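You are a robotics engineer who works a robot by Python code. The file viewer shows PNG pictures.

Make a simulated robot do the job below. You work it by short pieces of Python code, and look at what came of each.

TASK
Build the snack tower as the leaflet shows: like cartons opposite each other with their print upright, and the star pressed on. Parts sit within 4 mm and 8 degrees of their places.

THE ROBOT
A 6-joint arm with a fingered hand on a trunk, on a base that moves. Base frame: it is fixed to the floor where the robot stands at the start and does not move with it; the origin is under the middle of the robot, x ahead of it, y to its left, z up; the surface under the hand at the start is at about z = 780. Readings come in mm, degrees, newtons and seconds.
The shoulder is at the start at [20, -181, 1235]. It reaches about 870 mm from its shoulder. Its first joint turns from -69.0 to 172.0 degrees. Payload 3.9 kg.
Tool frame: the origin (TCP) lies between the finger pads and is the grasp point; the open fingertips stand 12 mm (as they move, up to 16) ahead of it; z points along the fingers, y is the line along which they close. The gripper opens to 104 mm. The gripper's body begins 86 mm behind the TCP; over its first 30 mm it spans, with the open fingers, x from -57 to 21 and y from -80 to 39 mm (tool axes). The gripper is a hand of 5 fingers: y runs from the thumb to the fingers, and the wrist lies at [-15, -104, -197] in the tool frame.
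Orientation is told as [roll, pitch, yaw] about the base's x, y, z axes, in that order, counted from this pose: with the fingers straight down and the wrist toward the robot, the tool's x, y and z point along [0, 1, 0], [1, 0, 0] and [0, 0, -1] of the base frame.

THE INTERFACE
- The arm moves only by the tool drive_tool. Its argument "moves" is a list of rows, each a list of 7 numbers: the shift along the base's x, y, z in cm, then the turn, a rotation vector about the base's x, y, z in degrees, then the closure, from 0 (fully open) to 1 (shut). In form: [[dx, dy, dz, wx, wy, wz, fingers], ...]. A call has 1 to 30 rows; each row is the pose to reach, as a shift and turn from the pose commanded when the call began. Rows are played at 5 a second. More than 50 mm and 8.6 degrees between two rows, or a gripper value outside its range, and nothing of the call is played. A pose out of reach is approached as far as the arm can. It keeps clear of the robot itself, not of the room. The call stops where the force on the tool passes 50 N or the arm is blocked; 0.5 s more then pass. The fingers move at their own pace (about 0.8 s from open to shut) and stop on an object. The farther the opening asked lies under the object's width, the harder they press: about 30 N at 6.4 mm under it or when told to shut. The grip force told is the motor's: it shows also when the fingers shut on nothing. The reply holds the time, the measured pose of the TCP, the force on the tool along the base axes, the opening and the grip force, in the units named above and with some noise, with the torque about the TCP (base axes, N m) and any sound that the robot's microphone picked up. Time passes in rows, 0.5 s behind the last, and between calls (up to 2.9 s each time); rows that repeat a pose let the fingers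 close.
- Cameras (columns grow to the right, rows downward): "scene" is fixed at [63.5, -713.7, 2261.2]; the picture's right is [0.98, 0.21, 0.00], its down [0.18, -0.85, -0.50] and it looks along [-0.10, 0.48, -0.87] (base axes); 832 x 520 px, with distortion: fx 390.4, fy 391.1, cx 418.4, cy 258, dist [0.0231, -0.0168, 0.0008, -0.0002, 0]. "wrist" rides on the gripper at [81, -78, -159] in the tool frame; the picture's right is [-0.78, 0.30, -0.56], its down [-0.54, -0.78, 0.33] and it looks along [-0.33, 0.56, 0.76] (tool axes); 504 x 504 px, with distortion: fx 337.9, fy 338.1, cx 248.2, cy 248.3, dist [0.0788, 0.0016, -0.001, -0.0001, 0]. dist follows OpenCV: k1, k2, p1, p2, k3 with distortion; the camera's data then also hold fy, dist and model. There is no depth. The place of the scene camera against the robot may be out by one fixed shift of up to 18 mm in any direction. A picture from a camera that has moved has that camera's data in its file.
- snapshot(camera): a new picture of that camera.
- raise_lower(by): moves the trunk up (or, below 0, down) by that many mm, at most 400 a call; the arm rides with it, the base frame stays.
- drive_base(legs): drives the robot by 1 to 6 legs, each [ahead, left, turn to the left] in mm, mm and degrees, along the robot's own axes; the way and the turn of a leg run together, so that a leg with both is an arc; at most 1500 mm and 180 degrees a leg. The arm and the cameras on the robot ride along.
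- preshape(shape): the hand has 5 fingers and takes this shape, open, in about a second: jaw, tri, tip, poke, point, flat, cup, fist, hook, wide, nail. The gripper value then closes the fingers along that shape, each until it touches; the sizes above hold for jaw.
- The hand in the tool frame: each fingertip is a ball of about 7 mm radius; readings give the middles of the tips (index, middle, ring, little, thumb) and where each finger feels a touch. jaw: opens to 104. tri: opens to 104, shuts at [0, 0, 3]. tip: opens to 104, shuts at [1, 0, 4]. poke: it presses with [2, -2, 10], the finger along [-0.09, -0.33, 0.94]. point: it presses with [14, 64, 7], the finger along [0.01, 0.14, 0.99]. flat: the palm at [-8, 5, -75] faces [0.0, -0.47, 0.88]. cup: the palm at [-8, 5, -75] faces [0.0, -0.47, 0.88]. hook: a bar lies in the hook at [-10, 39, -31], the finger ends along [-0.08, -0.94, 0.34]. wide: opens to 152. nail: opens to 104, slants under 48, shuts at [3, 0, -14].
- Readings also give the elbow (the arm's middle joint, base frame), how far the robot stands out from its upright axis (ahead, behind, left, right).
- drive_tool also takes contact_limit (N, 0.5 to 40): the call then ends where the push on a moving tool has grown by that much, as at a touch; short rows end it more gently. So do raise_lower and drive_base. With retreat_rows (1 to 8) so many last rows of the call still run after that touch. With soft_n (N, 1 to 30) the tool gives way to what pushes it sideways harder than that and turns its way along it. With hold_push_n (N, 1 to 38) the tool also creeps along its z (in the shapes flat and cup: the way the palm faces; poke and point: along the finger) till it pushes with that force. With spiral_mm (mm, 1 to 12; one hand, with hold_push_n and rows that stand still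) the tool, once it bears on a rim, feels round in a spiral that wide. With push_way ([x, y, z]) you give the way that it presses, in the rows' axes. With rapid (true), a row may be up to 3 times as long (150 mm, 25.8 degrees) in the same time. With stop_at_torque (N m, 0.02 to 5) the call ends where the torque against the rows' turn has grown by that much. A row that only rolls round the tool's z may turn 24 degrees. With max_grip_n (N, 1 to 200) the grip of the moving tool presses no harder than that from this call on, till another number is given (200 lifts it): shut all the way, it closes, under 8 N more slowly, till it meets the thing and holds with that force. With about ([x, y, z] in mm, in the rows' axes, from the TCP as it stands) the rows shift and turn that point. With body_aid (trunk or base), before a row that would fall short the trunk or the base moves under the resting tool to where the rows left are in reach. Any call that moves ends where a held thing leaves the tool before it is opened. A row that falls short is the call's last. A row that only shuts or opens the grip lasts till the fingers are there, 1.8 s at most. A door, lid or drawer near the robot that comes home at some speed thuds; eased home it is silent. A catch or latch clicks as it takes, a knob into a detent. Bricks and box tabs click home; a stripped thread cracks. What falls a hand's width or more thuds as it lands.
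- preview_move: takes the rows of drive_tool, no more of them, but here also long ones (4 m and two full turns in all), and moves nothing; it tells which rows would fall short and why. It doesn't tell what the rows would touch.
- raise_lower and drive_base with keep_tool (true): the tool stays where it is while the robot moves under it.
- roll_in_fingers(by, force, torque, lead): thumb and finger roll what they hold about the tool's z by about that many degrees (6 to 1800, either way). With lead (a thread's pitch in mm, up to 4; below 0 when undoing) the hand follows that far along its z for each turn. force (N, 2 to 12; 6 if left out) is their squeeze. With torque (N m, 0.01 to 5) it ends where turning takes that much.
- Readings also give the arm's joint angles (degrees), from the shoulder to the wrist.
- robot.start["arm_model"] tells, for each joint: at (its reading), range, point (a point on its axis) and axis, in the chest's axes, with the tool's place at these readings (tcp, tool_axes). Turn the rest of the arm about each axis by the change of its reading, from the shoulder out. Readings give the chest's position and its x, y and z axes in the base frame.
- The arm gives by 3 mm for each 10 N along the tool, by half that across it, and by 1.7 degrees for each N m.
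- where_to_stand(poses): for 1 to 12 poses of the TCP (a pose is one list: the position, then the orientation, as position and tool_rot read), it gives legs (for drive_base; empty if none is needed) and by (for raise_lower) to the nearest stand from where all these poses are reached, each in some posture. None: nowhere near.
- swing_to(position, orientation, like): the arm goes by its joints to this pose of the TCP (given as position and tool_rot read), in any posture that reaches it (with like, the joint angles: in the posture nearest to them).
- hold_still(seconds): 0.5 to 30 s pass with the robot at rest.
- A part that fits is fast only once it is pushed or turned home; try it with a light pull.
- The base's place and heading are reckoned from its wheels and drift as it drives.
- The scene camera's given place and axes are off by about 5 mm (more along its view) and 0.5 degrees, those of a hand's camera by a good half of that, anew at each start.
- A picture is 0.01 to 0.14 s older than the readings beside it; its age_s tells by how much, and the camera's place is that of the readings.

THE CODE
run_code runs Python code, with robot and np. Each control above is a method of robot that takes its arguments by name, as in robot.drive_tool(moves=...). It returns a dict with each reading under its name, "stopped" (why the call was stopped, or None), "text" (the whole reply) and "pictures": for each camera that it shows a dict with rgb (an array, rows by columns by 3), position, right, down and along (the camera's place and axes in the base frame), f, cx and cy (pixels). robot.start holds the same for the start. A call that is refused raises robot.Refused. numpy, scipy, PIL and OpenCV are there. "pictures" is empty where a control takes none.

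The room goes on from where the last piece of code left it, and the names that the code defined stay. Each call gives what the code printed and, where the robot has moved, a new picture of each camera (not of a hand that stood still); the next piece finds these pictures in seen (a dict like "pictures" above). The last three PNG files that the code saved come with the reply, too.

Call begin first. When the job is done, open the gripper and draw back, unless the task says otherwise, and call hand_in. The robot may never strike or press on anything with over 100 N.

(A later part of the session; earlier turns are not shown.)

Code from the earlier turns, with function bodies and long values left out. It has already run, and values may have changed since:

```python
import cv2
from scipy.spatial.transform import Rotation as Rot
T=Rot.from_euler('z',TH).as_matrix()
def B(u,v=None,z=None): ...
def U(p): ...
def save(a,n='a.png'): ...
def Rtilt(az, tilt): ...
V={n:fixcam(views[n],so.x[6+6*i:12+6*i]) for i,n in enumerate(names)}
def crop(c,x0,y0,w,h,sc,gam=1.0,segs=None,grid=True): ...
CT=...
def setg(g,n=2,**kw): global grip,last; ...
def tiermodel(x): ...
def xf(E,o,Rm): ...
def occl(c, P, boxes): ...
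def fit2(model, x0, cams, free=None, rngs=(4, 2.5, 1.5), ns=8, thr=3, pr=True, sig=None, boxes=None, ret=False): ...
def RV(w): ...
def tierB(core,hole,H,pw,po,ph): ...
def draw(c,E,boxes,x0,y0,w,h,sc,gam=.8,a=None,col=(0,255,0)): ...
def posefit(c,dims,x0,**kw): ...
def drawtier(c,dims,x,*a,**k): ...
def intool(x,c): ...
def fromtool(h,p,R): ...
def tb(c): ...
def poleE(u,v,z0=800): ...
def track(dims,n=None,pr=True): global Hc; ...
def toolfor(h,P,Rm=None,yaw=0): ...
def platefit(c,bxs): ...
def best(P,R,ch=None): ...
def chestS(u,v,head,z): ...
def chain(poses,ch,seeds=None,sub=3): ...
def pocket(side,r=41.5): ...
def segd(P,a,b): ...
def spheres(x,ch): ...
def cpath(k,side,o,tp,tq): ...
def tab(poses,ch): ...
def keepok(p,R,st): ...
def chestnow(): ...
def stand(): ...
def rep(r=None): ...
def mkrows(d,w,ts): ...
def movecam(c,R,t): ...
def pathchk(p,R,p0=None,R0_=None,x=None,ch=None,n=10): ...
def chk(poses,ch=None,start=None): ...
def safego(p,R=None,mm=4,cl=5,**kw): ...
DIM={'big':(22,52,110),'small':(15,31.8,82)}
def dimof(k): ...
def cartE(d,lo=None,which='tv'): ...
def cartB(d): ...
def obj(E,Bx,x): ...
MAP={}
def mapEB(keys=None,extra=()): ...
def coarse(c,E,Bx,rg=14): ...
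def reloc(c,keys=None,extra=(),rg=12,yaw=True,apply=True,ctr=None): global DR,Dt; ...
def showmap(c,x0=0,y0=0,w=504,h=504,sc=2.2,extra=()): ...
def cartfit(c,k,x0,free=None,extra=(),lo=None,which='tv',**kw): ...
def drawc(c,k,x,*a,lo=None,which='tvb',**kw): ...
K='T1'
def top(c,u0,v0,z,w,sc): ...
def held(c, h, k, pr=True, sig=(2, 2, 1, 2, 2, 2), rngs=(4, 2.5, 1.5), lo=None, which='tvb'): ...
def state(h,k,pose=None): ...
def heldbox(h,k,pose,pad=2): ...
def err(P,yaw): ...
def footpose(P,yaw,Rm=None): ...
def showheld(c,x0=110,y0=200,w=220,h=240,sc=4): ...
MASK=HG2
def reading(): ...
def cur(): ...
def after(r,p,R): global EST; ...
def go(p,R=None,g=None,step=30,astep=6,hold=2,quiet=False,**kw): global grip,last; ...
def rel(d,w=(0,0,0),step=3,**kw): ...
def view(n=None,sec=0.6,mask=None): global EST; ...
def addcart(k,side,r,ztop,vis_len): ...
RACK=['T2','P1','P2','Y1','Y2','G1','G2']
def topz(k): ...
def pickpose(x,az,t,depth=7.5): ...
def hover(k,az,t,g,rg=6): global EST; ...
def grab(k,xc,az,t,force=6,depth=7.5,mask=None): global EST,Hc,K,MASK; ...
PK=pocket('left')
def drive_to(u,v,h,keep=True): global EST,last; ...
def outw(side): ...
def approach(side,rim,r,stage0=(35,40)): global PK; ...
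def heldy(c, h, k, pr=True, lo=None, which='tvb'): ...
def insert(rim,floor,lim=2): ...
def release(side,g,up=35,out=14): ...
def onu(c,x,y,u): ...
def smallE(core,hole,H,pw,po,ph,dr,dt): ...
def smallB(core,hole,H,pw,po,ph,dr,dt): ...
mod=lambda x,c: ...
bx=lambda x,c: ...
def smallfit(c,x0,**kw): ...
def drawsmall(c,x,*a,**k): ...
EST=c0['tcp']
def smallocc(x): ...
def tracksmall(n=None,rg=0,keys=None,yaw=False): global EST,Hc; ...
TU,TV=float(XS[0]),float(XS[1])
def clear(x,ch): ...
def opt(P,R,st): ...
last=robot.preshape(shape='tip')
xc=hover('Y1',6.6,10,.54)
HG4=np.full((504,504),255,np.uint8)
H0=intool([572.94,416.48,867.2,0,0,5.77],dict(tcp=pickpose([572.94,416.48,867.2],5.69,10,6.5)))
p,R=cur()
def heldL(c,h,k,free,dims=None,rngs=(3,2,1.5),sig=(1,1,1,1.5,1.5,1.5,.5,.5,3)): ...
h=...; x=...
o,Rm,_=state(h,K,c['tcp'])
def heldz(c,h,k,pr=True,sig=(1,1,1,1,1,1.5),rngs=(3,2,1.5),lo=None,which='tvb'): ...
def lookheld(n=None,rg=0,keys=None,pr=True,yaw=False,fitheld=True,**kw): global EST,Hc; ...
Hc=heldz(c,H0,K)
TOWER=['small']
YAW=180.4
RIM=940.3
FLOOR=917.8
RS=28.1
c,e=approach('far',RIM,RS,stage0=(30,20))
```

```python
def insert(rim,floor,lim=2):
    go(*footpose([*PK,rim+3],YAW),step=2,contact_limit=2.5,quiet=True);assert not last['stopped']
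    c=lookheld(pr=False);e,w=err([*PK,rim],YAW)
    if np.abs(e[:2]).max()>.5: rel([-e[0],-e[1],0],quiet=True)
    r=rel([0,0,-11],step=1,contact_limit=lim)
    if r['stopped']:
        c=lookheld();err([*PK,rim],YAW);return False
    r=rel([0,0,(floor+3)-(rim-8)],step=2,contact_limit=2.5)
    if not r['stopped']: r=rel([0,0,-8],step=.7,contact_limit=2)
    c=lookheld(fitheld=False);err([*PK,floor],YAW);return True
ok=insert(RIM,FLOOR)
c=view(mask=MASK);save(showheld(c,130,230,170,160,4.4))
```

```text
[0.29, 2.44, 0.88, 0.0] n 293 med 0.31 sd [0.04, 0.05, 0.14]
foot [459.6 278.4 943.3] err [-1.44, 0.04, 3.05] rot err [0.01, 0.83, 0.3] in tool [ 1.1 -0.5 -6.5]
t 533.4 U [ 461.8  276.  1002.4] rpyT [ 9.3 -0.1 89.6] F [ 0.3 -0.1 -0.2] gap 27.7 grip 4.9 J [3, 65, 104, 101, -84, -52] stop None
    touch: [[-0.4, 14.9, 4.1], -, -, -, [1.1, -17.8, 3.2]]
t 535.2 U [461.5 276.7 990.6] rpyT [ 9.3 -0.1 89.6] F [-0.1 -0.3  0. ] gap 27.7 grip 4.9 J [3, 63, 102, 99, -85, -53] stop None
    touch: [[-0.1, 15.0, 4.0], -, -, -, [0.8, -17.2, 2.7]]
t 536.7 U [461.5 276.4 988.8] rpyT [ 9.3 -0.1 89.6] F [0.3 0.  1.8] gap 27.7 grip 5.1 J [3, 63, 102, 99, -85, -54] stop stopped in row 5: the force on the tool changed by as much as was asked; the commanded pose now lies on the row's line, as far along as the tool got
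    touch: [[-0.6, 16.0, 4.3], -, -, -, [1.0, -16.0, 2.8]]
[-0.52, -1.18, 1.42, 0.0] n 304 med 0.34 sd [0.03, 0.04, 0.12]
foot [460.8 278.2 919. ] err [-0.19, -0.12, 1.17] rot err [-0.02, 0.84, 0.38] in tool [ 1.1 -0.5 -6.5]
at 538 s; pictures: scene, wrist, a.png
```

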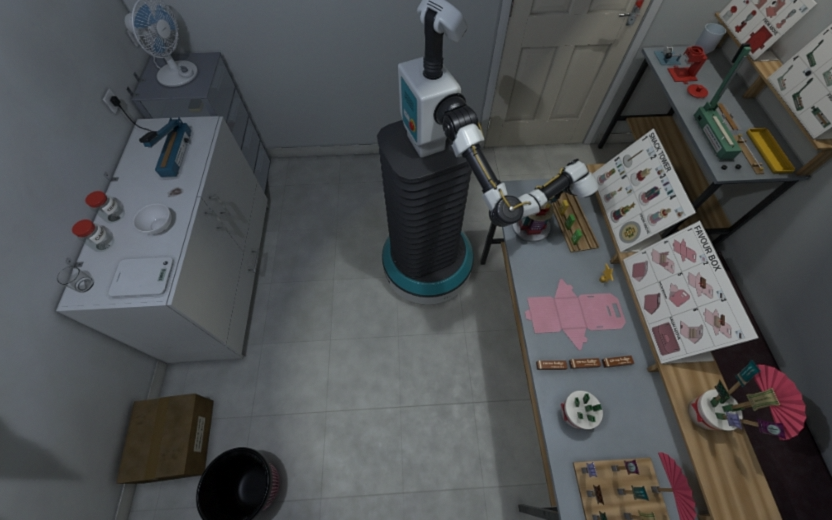

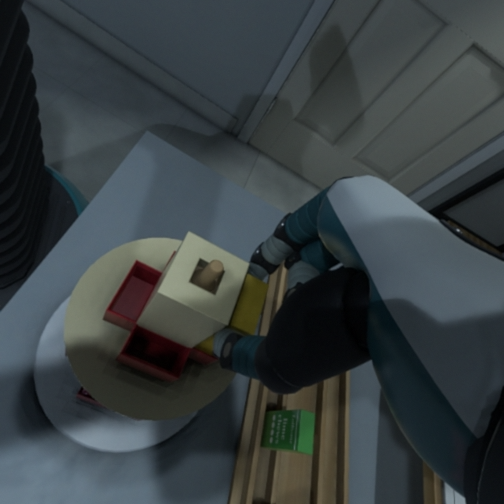

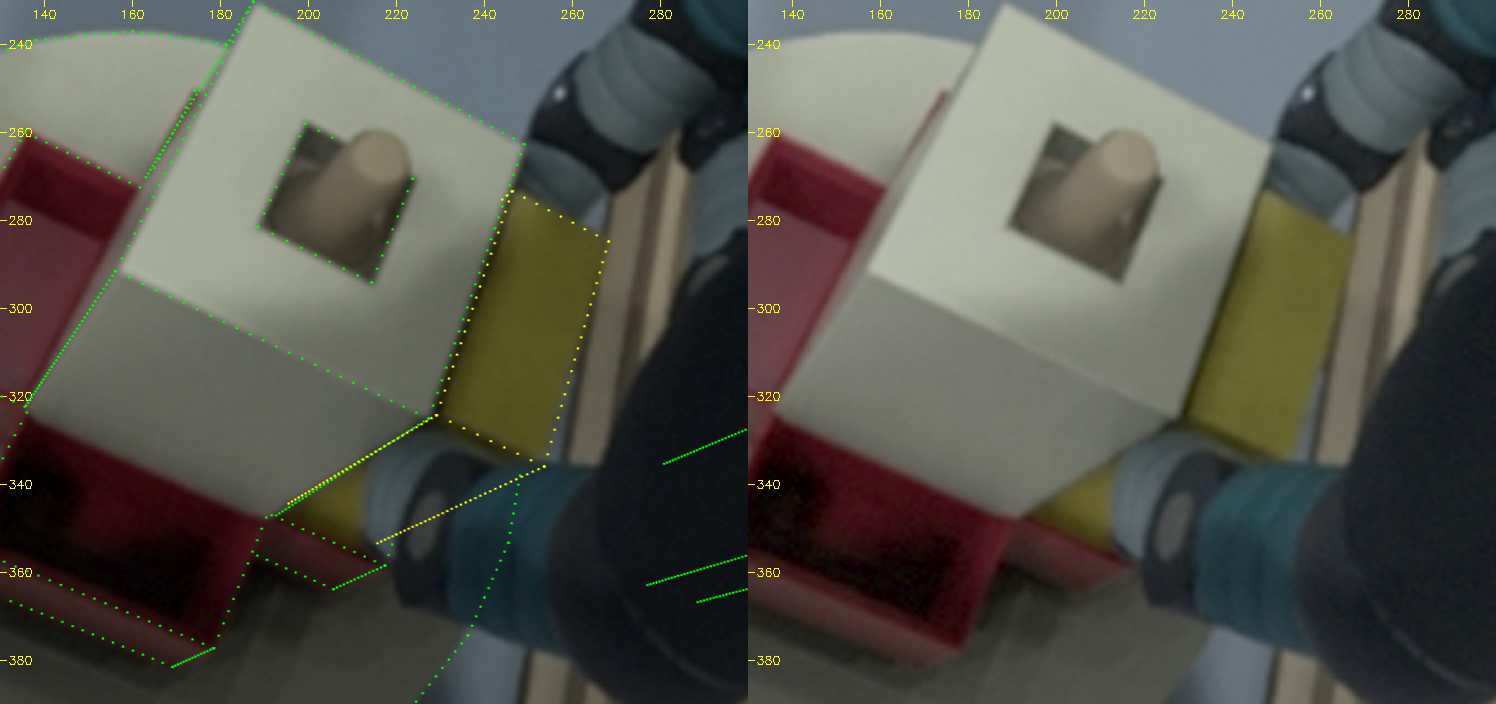

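```python
release('far',.53,out=8)
addcart('Y1','far',RS,996,52);TOWER=['small','Y1']
safego(B(540,230,1040),Rtilt(180,0),quiet=True)
c=view('a3');reloc(c,TOWER,rg=0,yaw=False,ctr=[TU,TV,950]);save(showmap(c,0,100,260,260,3),'b.png')
p,R=pickpose([*CT['G2'],867.2],186.6,-20)
safego(p+[0,0,140],R,g=.54,quiet=True)
xc=hover('G2',186.6,-20,.54)
```

```text
t 540.1 U [462.2 277.8 986.9] rpyT [ 9.3 -0.1 89.6] F [ 0.1 -0.1  0.2] gap 49.4 grip 0.0 J [3, 63, 102, 99, -84, -54] stop None
[0.49, 0.09, -0.24, 0.0] n 328 med 0.26 sd [0.03, 0.07, 0.14]
t 547.5 U [600.6 176.8 905. ] rpyT [-20.   -0.1  96.5] F [-0.4 -0.1 -0.1] gap 48.5 grip 0.0 J [21, 50, 62, 86, -80, -106] stop None
[-0.46, -0.03, -0.22, 0.0] n 160 med 0.4 sd [0.14, 0.15, 0.18]
[599.79, 176.8, 867.2, 0.0, 0.0, 6.33] n 82 med 0.23 sd [0.08, 0.08, 0.32]
at 548 s; pictures: scene, wrist, b.png, a.png
```

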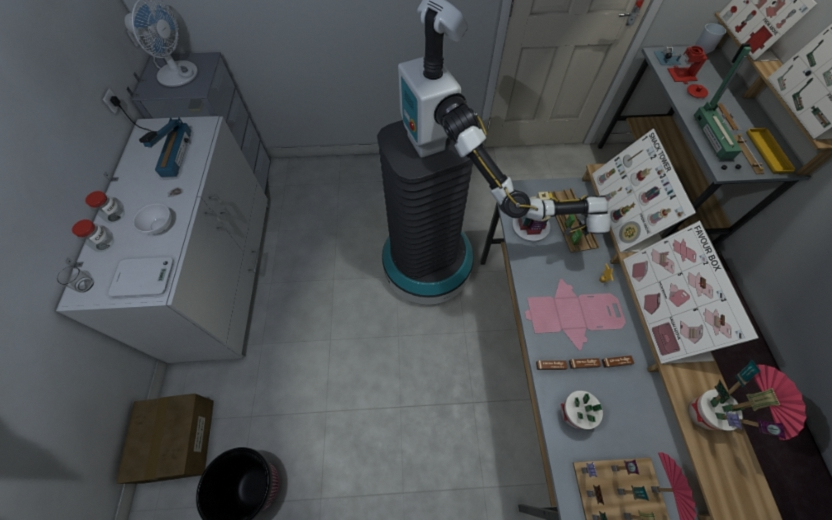

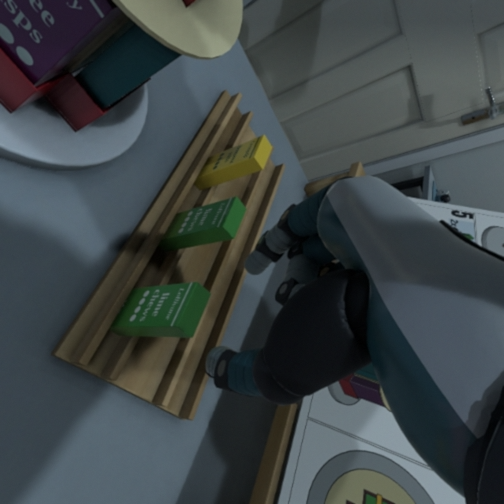

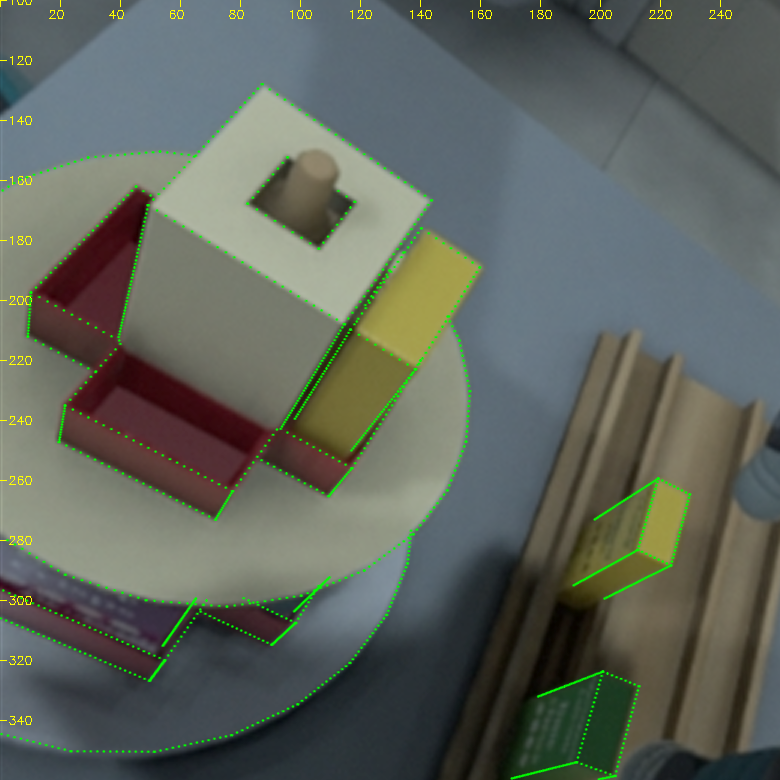

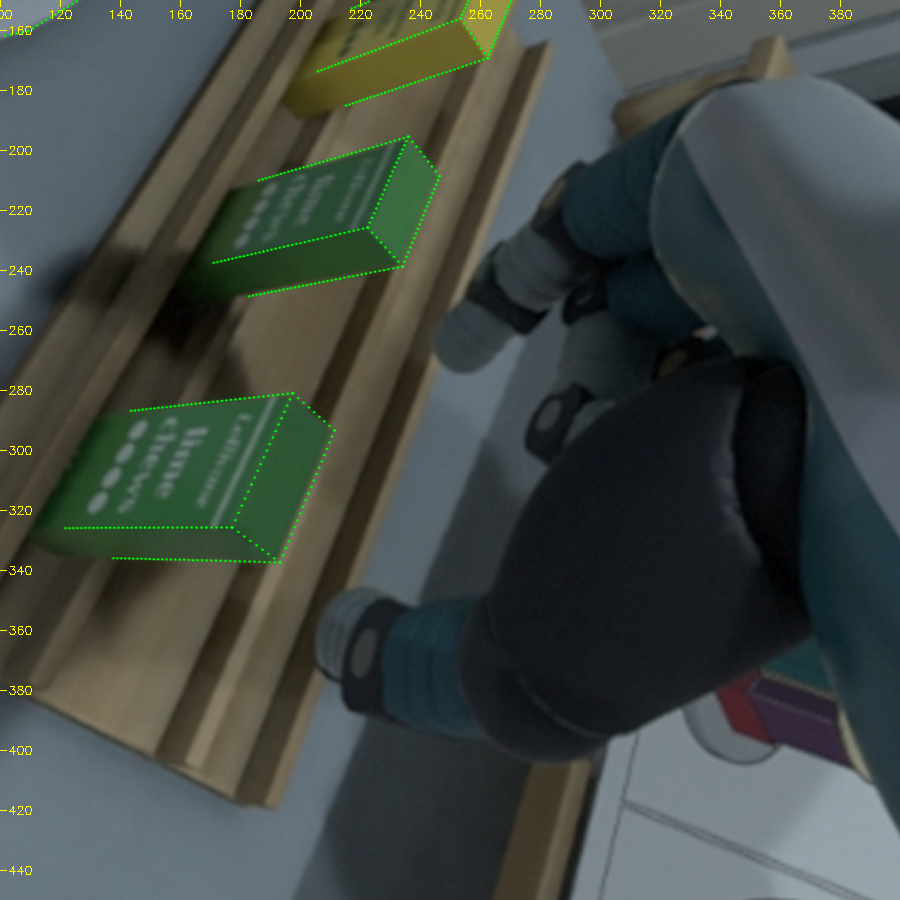

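```python
def grab(k,xc,az,t,force=5,depth=6.5,mask=None):
    global Hc,K,MASK,EST
    p,R=pickpose(xc,az,t,depth)
    r=safego(p,R,step=5,contact_limit=2.5,quiet=True);assert not r['stopped']
    c0=view('k0');reloc(c0,RACK,rg=0,yaw=False);EST=c0['tcp']
    x0=cartfit(c0,k,xc,free=[0,1,5],lo=dimof(k)[2]-25,sig=[1,1,1,1,1,.7])
    p,R=pickpose(x0,az,t,depth);e=U(p-cur()[0]);print('residual',e)
    if np.linalg.norm(e)>.9: go(p,R,quiet=True,contact_limit=2.5)
    setg(1.0,7,max_grip_n=force);rep()
    assert last['touch'][0] and last['touch'][4]
    K=k;MASK=mask;Hc=intool(x0,dict(tcp=cur()));del MAP[k];RACK.remove(k)
    r=rel([0,0,28],step=4,contact_limit=3,quiet=True);assert not r['stopped']
    c=view('k1',mask=MASK);Hc=heldz(c,Hc,K);print('in tool',Hc[0])
    save(showheld(c,100,240,190,150,4),'b.png');return c
c=grab('G2',xc,180+xc[5],-20,mask=HG4)
p,R=cur();safego(p+[0,0,150],R,step=20,quiet=True)
safego(B(590,330,1050),Rtilt(160,-20),quiet=True)
safego(B(530,390,1050),Rtilt(140,-20),quiet=True)
drive_to(-90,700,3)
safego(B(440,390,1050),Rtilt(90,-20),quiet=True)
YAW=-89.6
c=lookheld('w',rg=12,yaw=True,keys=TOWER+['plate','big','P1']);err([*pocket('left',RS),RIM],YAW)
save(showheld(c,60,240,240,260,3))
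```

```text
[0.7, 0.16, 0.2, 0.0] n 118 med 0.35 sd [0.15, 0.18, 0.15]
[599.83, 176.52, 867.2, 0.0, 0.0, 5.67] n 97 med 0.49 sd [0.14, 0.09, 0.42]
residual [ 0.4 -1.3  0.2]
t 555.0 U [598.6 174.3 860.7] rpyT [-19.9  -0.2  96.4] F [-0.2 -0.   0.2] gap 24.4 grip 4.7 J [26, 45, 50, 82, -79, -115] stop None
    touch: [[0.2, 15.4, 4.4], -, -, -, [-0.8, -17.7, 2.9]]
[0.94, -1.29, 0.0, -0.68, 1.57, 0.07] n 121 med 0.18 sd [0.09, 0.1, 0.1, 0.1, 0.28]
in tool [-4.2 -0.7 -5.6]
keep margin 21 [ 90.5 264.8 214.2] [ 36.4  22.5  86.8  37.4 -84.9 -51. ]
t 569.3 U [ 535.7  388.1 1048. ] rpyT [-20.1  -0.   50.8] F [-0.  -0.1 -0.8] gap 22.8 grip 4.7 J [37, 22, 87, 37, -85, -51] stop None
    touch: [[0.5, 14.8, 4.8], -, -, -, [-0.5, -16.7, 4.1]]
stand [-89.7 693.1   3.6]
[6.08, 5.03, 0.95, 0.13] n 438 med 0.33 sd [0.04, 0.13, 0.19, 0.08]
[-0.69, -0.24, 0.0, -0.09, -1.21, 0.5] n 120 med 0.25 sd [0.09, 0.09, 0.1, 0.13, 0.31]
foot [435.2 388.2 981.8] err [2.33, 81.76, 41.54] rot err [1.74, -1.04, -0.63] in tool [-4.4 -1.4 -5.6]
at 572 s; pictures: scene, wrist, b.png, a.png
```

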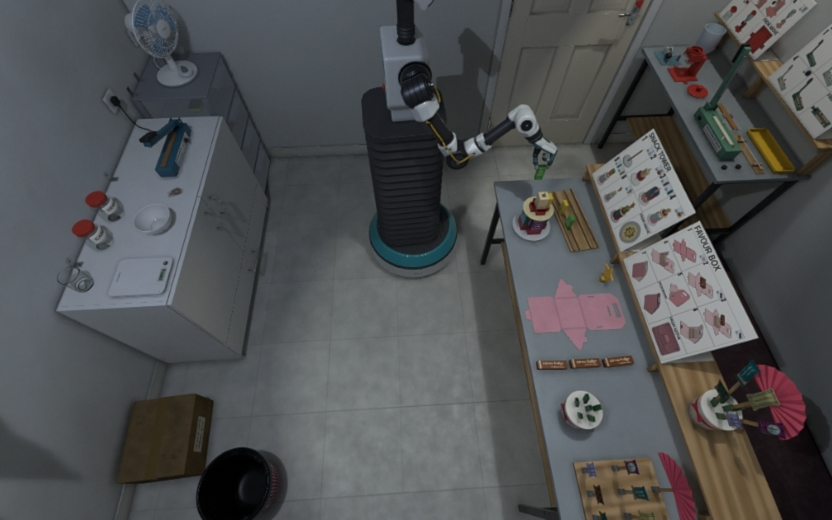

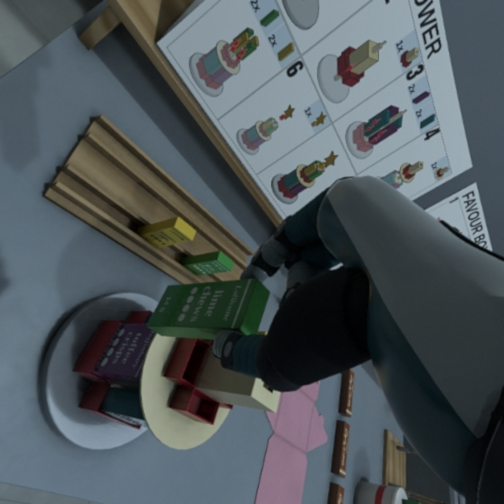

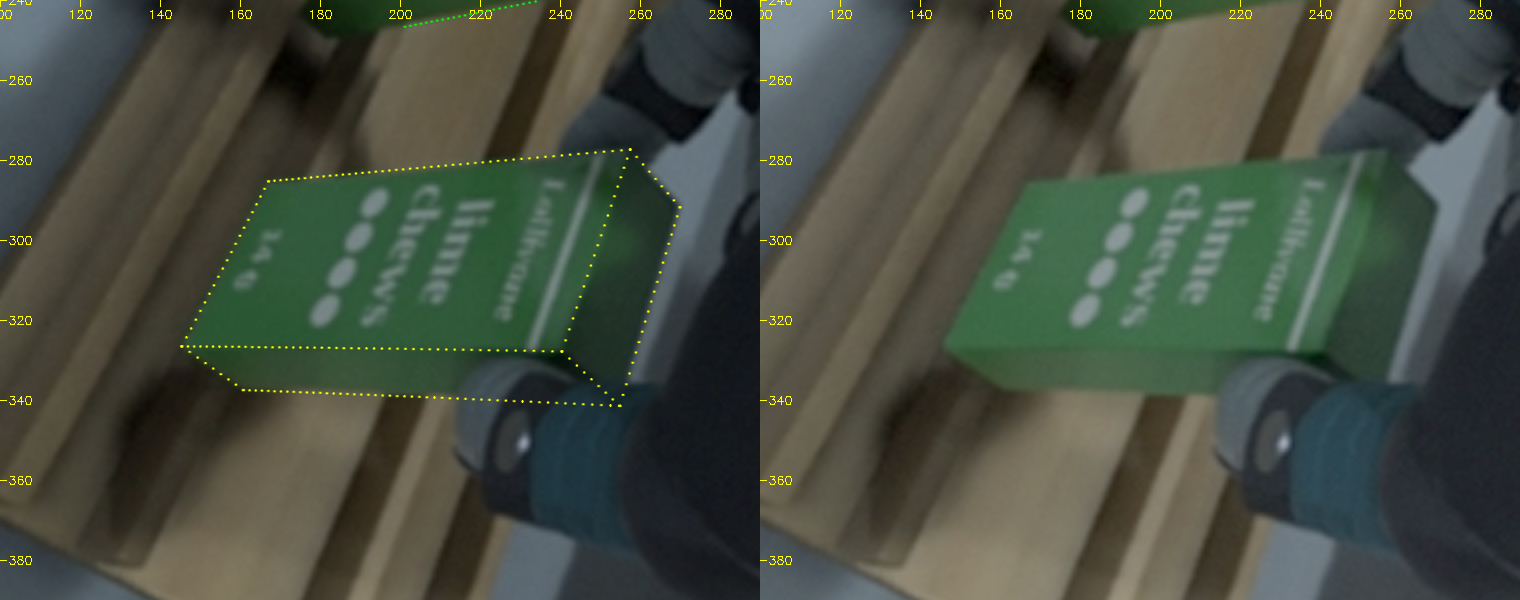

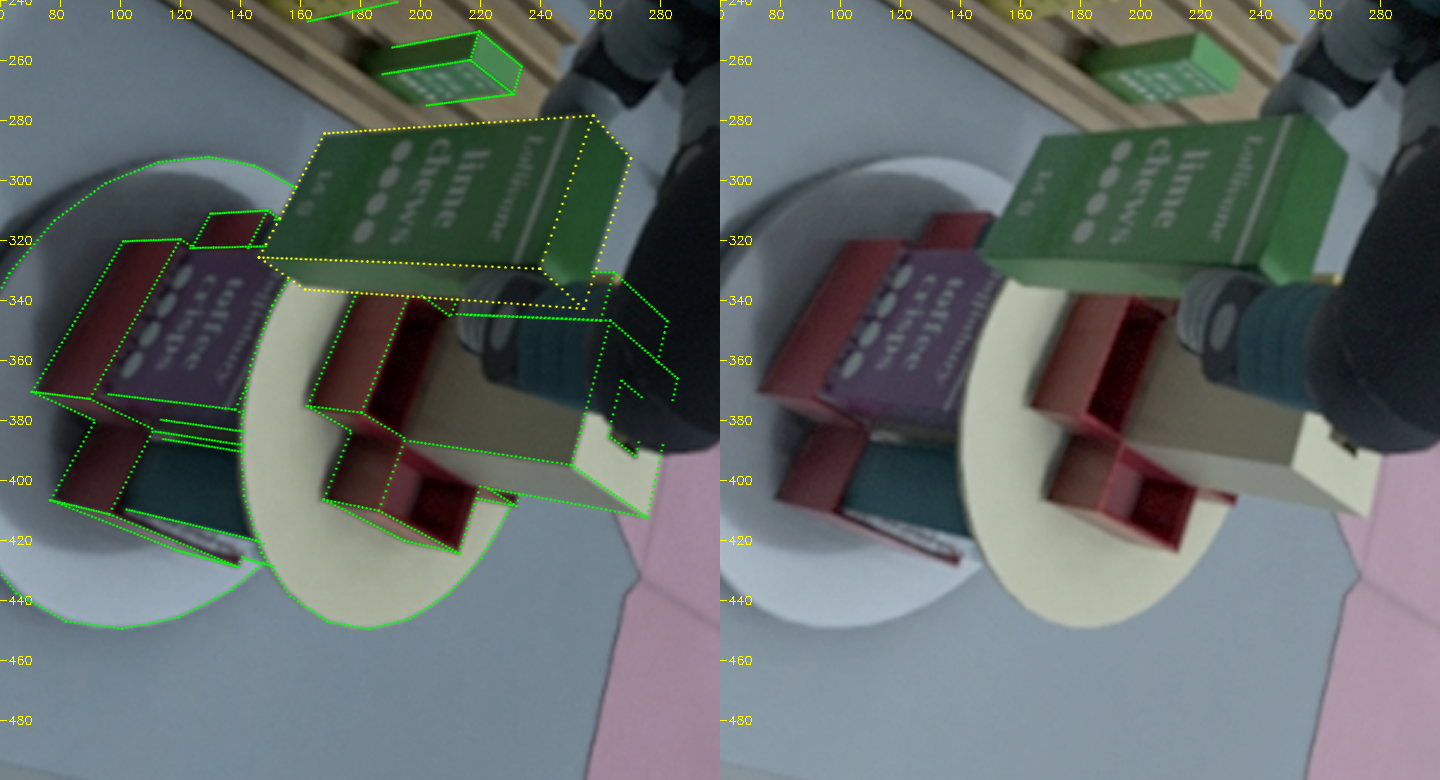

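```python
DIM['small']=(14.9,31.9,78.3)
Hc=heldz(c,Hc,K)
c,e=approach('left',RIM,RS,stage0=(30,20))
save(showheld(c,100,240,190,170,4),'b.png')
if np.abs(e[:2]).max()<1.5:
    ok=insert(RIM,FLOOR)
    c=view(mask=MASK);save(showheld(c,100,240,190,170,4))
```

```text
[-0.04, -0.05, 0.0, -0.45, -0.3, -0.02] n 119 med 0.23 sd [0.09, 0.09, 0.1, 0.14, 0.3]
[-0.94, -0.99, -3.15, 0.08] n 237 med 0.27 sd [0.05, 0.13, 0.18, 0.13]
[0.01, 0.1, 0.0, 0.16, 0.22, -0.57] n 117 med 0.23 sd [0.09, 0.12, 0.12, 0.1, 0.29]
foot [432.  336.2 961. ] err [-0.94, 29.8, 20.71] rot err [-0.06, 0.66, -0.82] in tool [-4.3 -1.4 -5.6]
[-0.27, -1.07, 0.27, -0.0] n 276 med 0.34 sd [0.05, 0.1, 0.15, 0.12]
[0.06, 0.3, 0.0, 0.36, 0.18, 1.24] n 122 med 0.18 sd [0.09, 0.15, 0.14, 0.09, 0.28]
foot [432.2 312.5 949.3] err [-0.74, 6.05, 8.98] rot err [0.3, -0.09, 1.47] in tool [-4.1 -1.3 -5.7]
[-1.8, -0.31, 1.85, -0.04] n 291 med 0.34 sd [0.05, 0.09, 0.14, 0.12]
[-0.02, -0.34, 0.0, 0.42, -0.08, -0.18] n 121 med 0.16 sd [0.09, 0.11, 0.11, 0.09, 0.29]
foot [433.3 306.3 944.4] err [0.38, -0.12, 4.09] rot err [0.39, -0.02, -0.13] in tool [-4.4 -1.4 -5.6]
[1.0, 0.43, -0.68, 0.0] n 291 med 0.34 sd [0.05, 0.09, 0.13]
foot [432.9 306.4 943.6] err [0.05, -0.06, 3.32] rot err [-0.14, 0.16, -0.25] in tool [-4.4 -1.3 -5.6]
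t 583.9 U [ 436.2  308.8 1003.4] rpyT [-22.    0.8  -0.2] F [-0.4  0.2 -0.5] gap 22.8 grip 5.0 J [18, 21, 102, 0, -84, -4] stop None
    touch: [[-0.5, 14.7, 4.1], -, -, -, [1.0, -17.1, 3.8]]
t 585.7 U [435.6 307.1 992.3] rpyT [-22.    0.8  -0.2] F [-0.4  0.  -0.3] gap 22.8 grip 4.5 J [17, 21, 101, 0, -82, -4] stop None
    touch: [[0.2, 14.7, 4.1], -, -, -, [1.1, -17.3, 4.1]]
t 587.8 U [436.  307.  988.8] rpyT [-22.    0.8  -0.2] F [-0.1  0.5  0.3] gap 25.3 grip 5.4 J [17, 21, 101, 0, -81, -4] stop stopped in row 8: the force on the tool changed by as much as was asked; the commanded pose now lies on the row's line, as far along as the tool got
    touch: [[0.2, 15.1, 4.7], -, -, -, [-0.2, -16.5, 3.1]]
[0.78, -0.34, 0.43, 0.0] n 260 med 0.3 sd [0.04, 0.09, 0.12]
foot [432.8 306.7 918.7] err [-0.11, 0.3, 0.88] rot err [-0.07, 0.12, -0.18] in tool [-4.4 -1.3 -5.6]
at 589 s; pictures: scene, wrist, b.png, a.png
```

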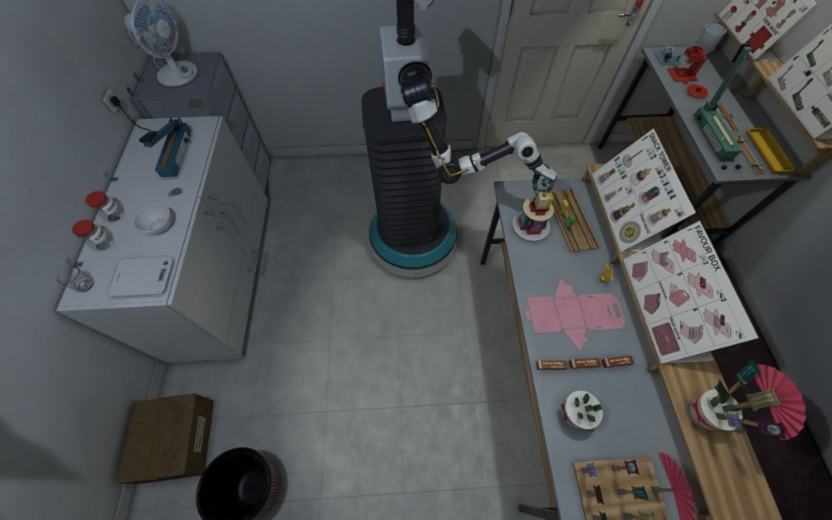

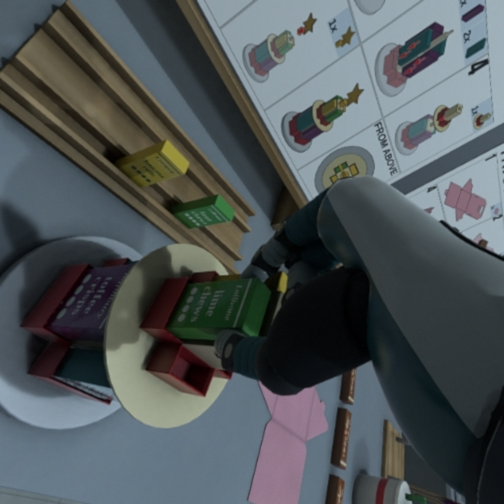

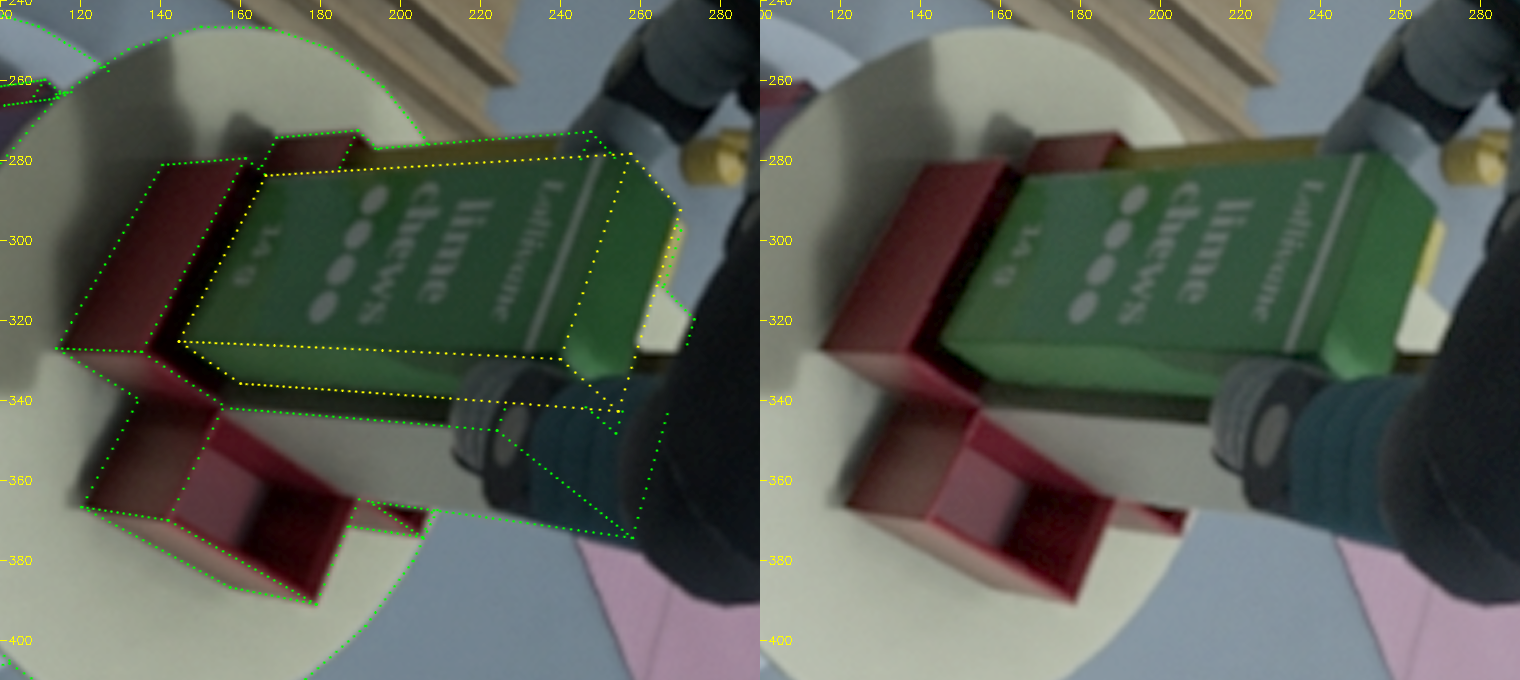

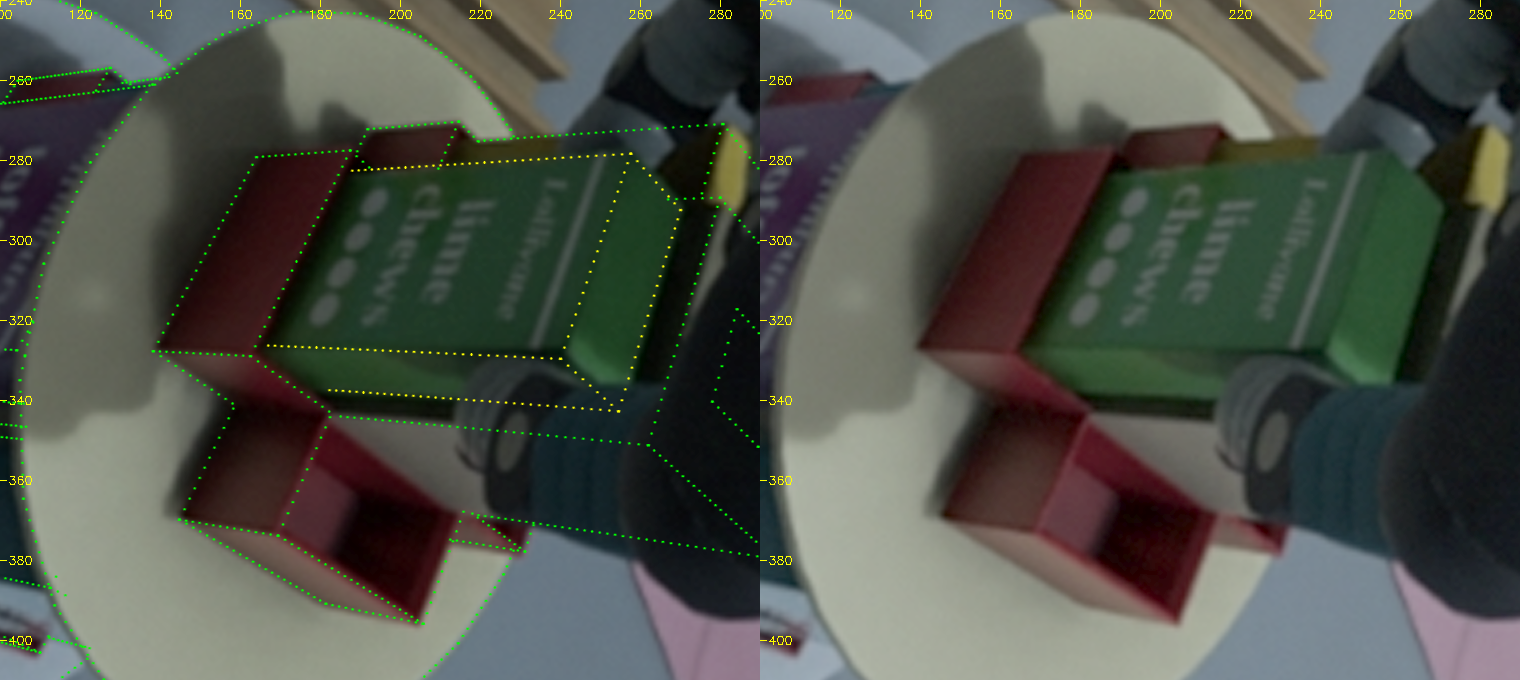

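```python
release('left',.53,out=14)
addcart('G2','left',RS,996.5,52);TOWER=['small','Y1','G2']
for st in ((-160,660,0),(-190,640,0),(-160,620,0)):
    print(st,opt((*pocket('near',RS),990),Rtilt(0,8),st),opt((*pocket('near',60),1035),Rtilt(0,8),st),opt((400,370,1040),Rtilt(0,8),st))
safego(B(450,360,1060),Rtilt(90,-15),quiet=True)
safego(B(540,370,1040),Rtilt(50,5),quiet=True)
MS=(-30,600,10)
drive_to(*MS)
c=view('w');reloc(c,RACK+TOWER+['plate'],rg=12);save(showmap(c),'b.png')
p,R=pickpose([*CT['Y2'],867.2],6.6,8)
chk([(p+[0,0,130],R),(p,R)])
safego(p+[0,0,130],R,g=.54,quiet=True)
xc=hover('Y2',6.6,8,.54)
```

```text
t 591.2 U [435.2 307.4 988.4] rpyT [-22.    0.8  -0.2] F [-0.1  0.1  0.1] gap 48.3 grip 0.0 J [17, 21, 101, 0, -81, -4] stop None
(-160, 660, 0) m20 c[17, 348] J[37, 6, 68, -32, -95, 84] m11 c[67, 398] J[35, 7, 81, -31, -104, 78] m11 c[71, 377] J[39, -5, 75, -43, -104, 81]
(-190, 640, 0) m23 c[17, 348] J[43, 3, 58, -34, -92, 87] m14 c[67, 398] J[40, 4, 73, -34, -101, 80] m14 c[71, 377] J[44, -7, 65, -44, -101, 86]
(-160, 620, 0) m19 c[17, 348] J[37, 1, 69, -36, -96, 85] m10 c[67, 398] J[35, 2, 82, -37, -105, 78] m11 c[71, 377] J[39, -11, 74, -47, -104, 83]
keep margin 17 [ 92.6 239.8 221.2] [ 26.1   6.  100.6 -18.6 -97.6  43.1]
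t 599.6 U [ 540.8  373.  1037.6] rpyT [  5.2   0.  -40. ] F [-0.3  0.5 -0.4] gap 48.3 grip 0.0 J [26, 5, 101, -19, -98, 43] stop None
stand [-30.  607.3  10. ]
[-0.55, 1.05, 0.5, -0.05] n 371 med 0.31 sd [0.05, 0.08, 0.13, 0.04]
  -> [581.5 337.2 989.7] margin 17 clear [60.0, 207.0, 222.0] [37, 4, 69, -34, -98, 87]
  -> [581.5 337.2 859.7] margin 19 clear [25.0, 136.0, 104.0] [34, 3, 49, -35, -79, 100]
t 604.2 U [581.5 339.7 904.5] rpyT [  7.8   0.1 -83.3] F [ 0.4 -0.1 -0.1] gap 48.8 grip 0.0 J [34, 3, 59, -35, -87, 95] stop None
[-0.78, -1.16, -0.21, 0.0] n 88 med 0.35 sd [0.11, 0.24, 0.38]
[582.13, 336.73, 867.2, 0.0, 0.0, 6.67] n 97 med 0.31 sd [0.07, 0.09, 0.26]
at 605 s; pictures: scene, wrist, b.png, a.png
```

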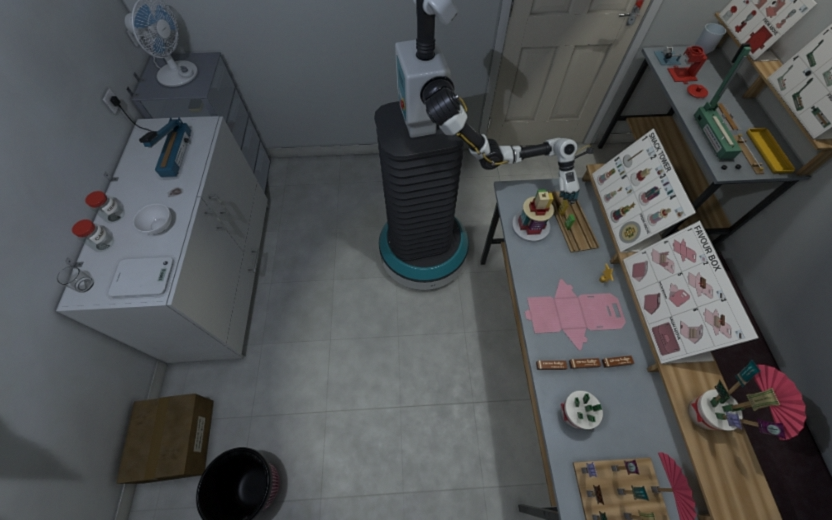

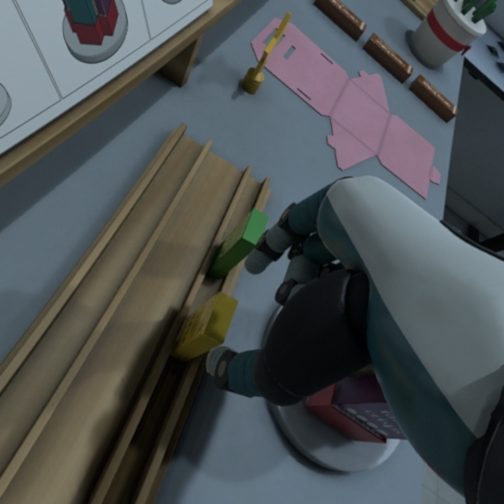

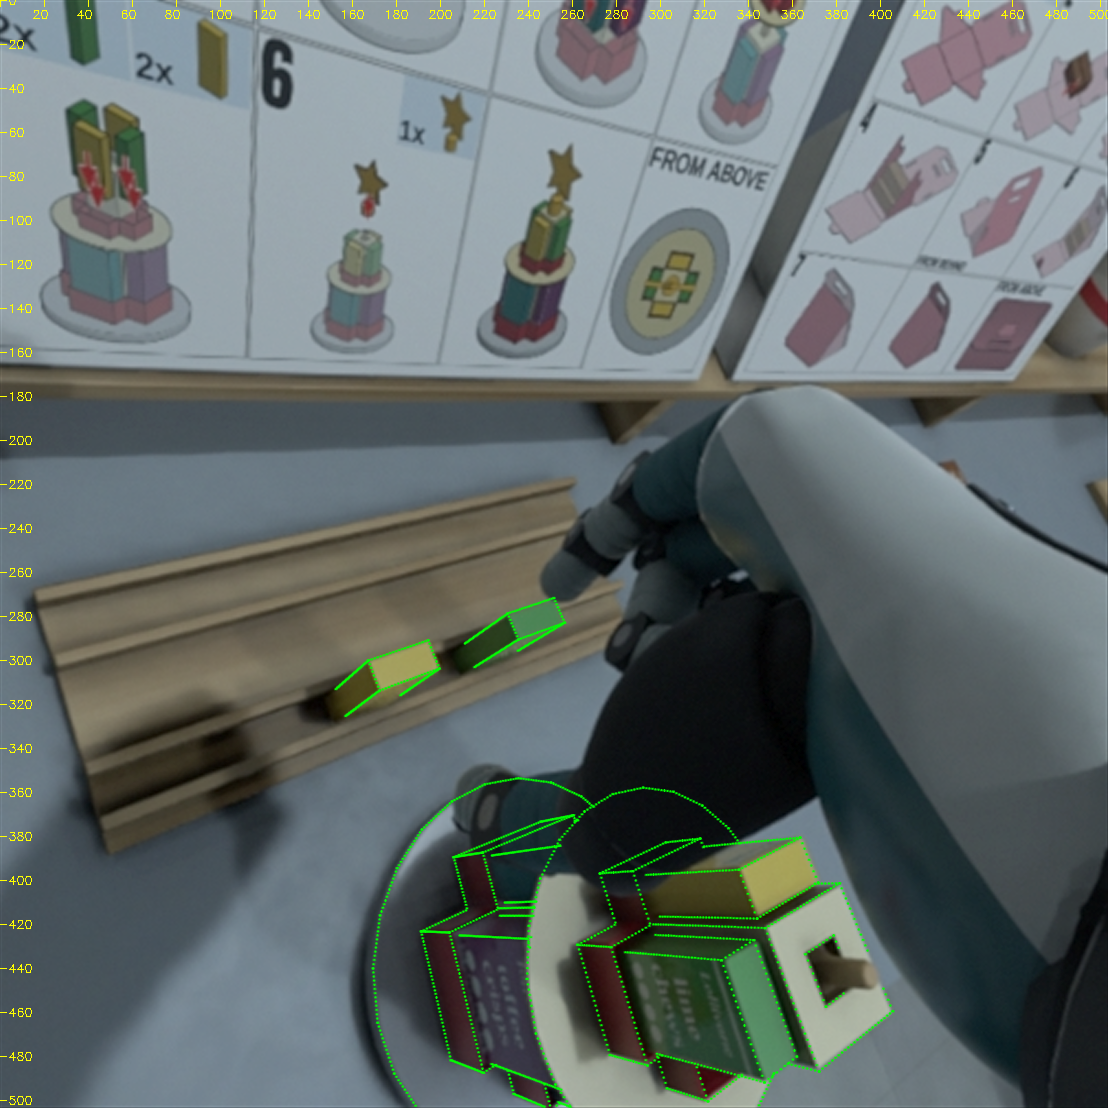

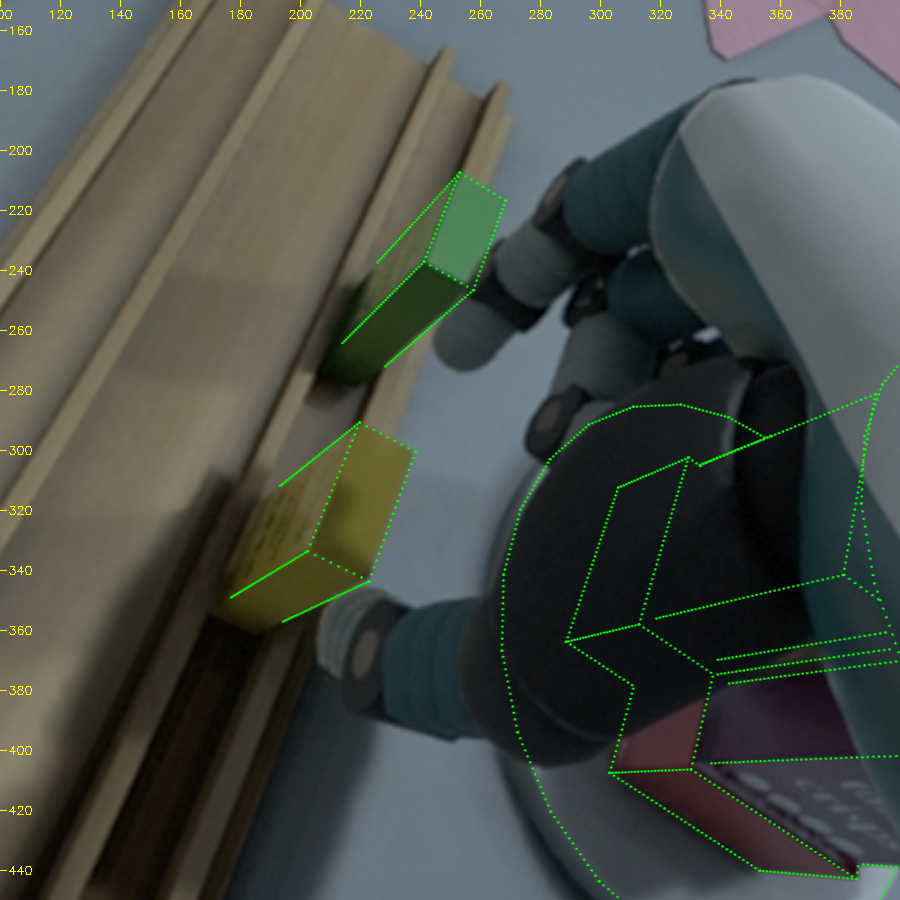

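```python
c=grab('Y2',xc,xc[5],8,mask=HG4)
p,R=cur();safego(p+[0,0,110],R,step=20,quiet=True)
safego(B(490,390,1020),Rtilt(5,8),quiet=True)
drive_to(-100,650,5)
safego(B(400,385,1025),Rtilt(0,8),quiet=True)
drive_to(-175,660,0)
YAW=.4
c=lookheld('w',rg=12,yaw=True,keys=TOWER+['plate','big','P1']);err([*pocket('near',RS),RIM],YAW)
save(showheld(c,100,140,260,280,2.8))
```

```text
[-0.66, -1.08, -0.8, 0.0] n 78 med 0.52 sd [0.13, 0.25, 0.3]
[582.34, 336.88, 867.2, 0.0, 0.0, 6.58] n 92 med 0.32 sd [0.06, 0.1, 0.21]
residual [ 0.1  0.  -0.2]
t 610.4 U [582.3 337.7 861.4] rpyT [  8.2  -0.  -83.4] F [-0.  -0.2  0.1] gap 27.4 grip 5.0 J [33, 3, 51, -35, -80, 100] stop None
    touch: [[0.1, 17.6, 3.7], -, -, -, [0.7, -14.5, 3.0]]
[-0.36, 0.11, 0.0, 1.98, -0.36, -0.14] n 125 med 0.22 sd [0.08, 0.07, 0.08, 0.09, 0.21]
in tool [ 1.2  0.6 -6.2]
keep margin 6 [ 63.7 296.1 222.4] [  38.6   -2.7   72.   -39.9 -100.6   83. ]
t 619.0 U [ 495.3  389.9 1019.3] rpyT [  7.9  -0.  -84.9] F [-0.3 -0.1 -0.3] gap 27.3 grip 5.3 J [39, -4, 71, -41, -101, 83] stop None
    touch: [[-0.6, 17.3, 3.7], -, -, -, [0.3, -14.9, 3.1]]
stand [-99.1 643.2   5. ]
keep margin 6 [ 61.2 369.3 226.8] [  40.5   -7.    68.7  -43.5 -100.7   85.1]
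t 622.7 U [ 398.3  383.8 1023.9] rpyT [  7.7   0.1 -90.4] F [-0.2  0.1  0.2] gap 27.3 grip 5.7 J [41, -7, 69, -44, -101, 85] stop None
    touch: [[0.0, 16.7, 3.8], -, -, -, [-0.4, -15.2, 2.5]]
stand [-176.2  667.1    0.2]
[3.38, 2.53, 1.02, -0.73] n 555 med 0.29 sd [0.04, 0.08, 0.13, 0.09]
[0.07, 0.08, 0.0, -0.4, 0.21, -0.41] n 119 med 0.17 sd [0.12, 0.06, 0.07, 0.12, 0.21]
foot [394.2 383.4 951.5] err [-10.64, 105.11, 11.16] rot err [1.72, 0.05, -0.5] in tool [ 1.3  0.5 -6.2]
at 623 s; pictures: scene, wrist, b.png, a.png
```

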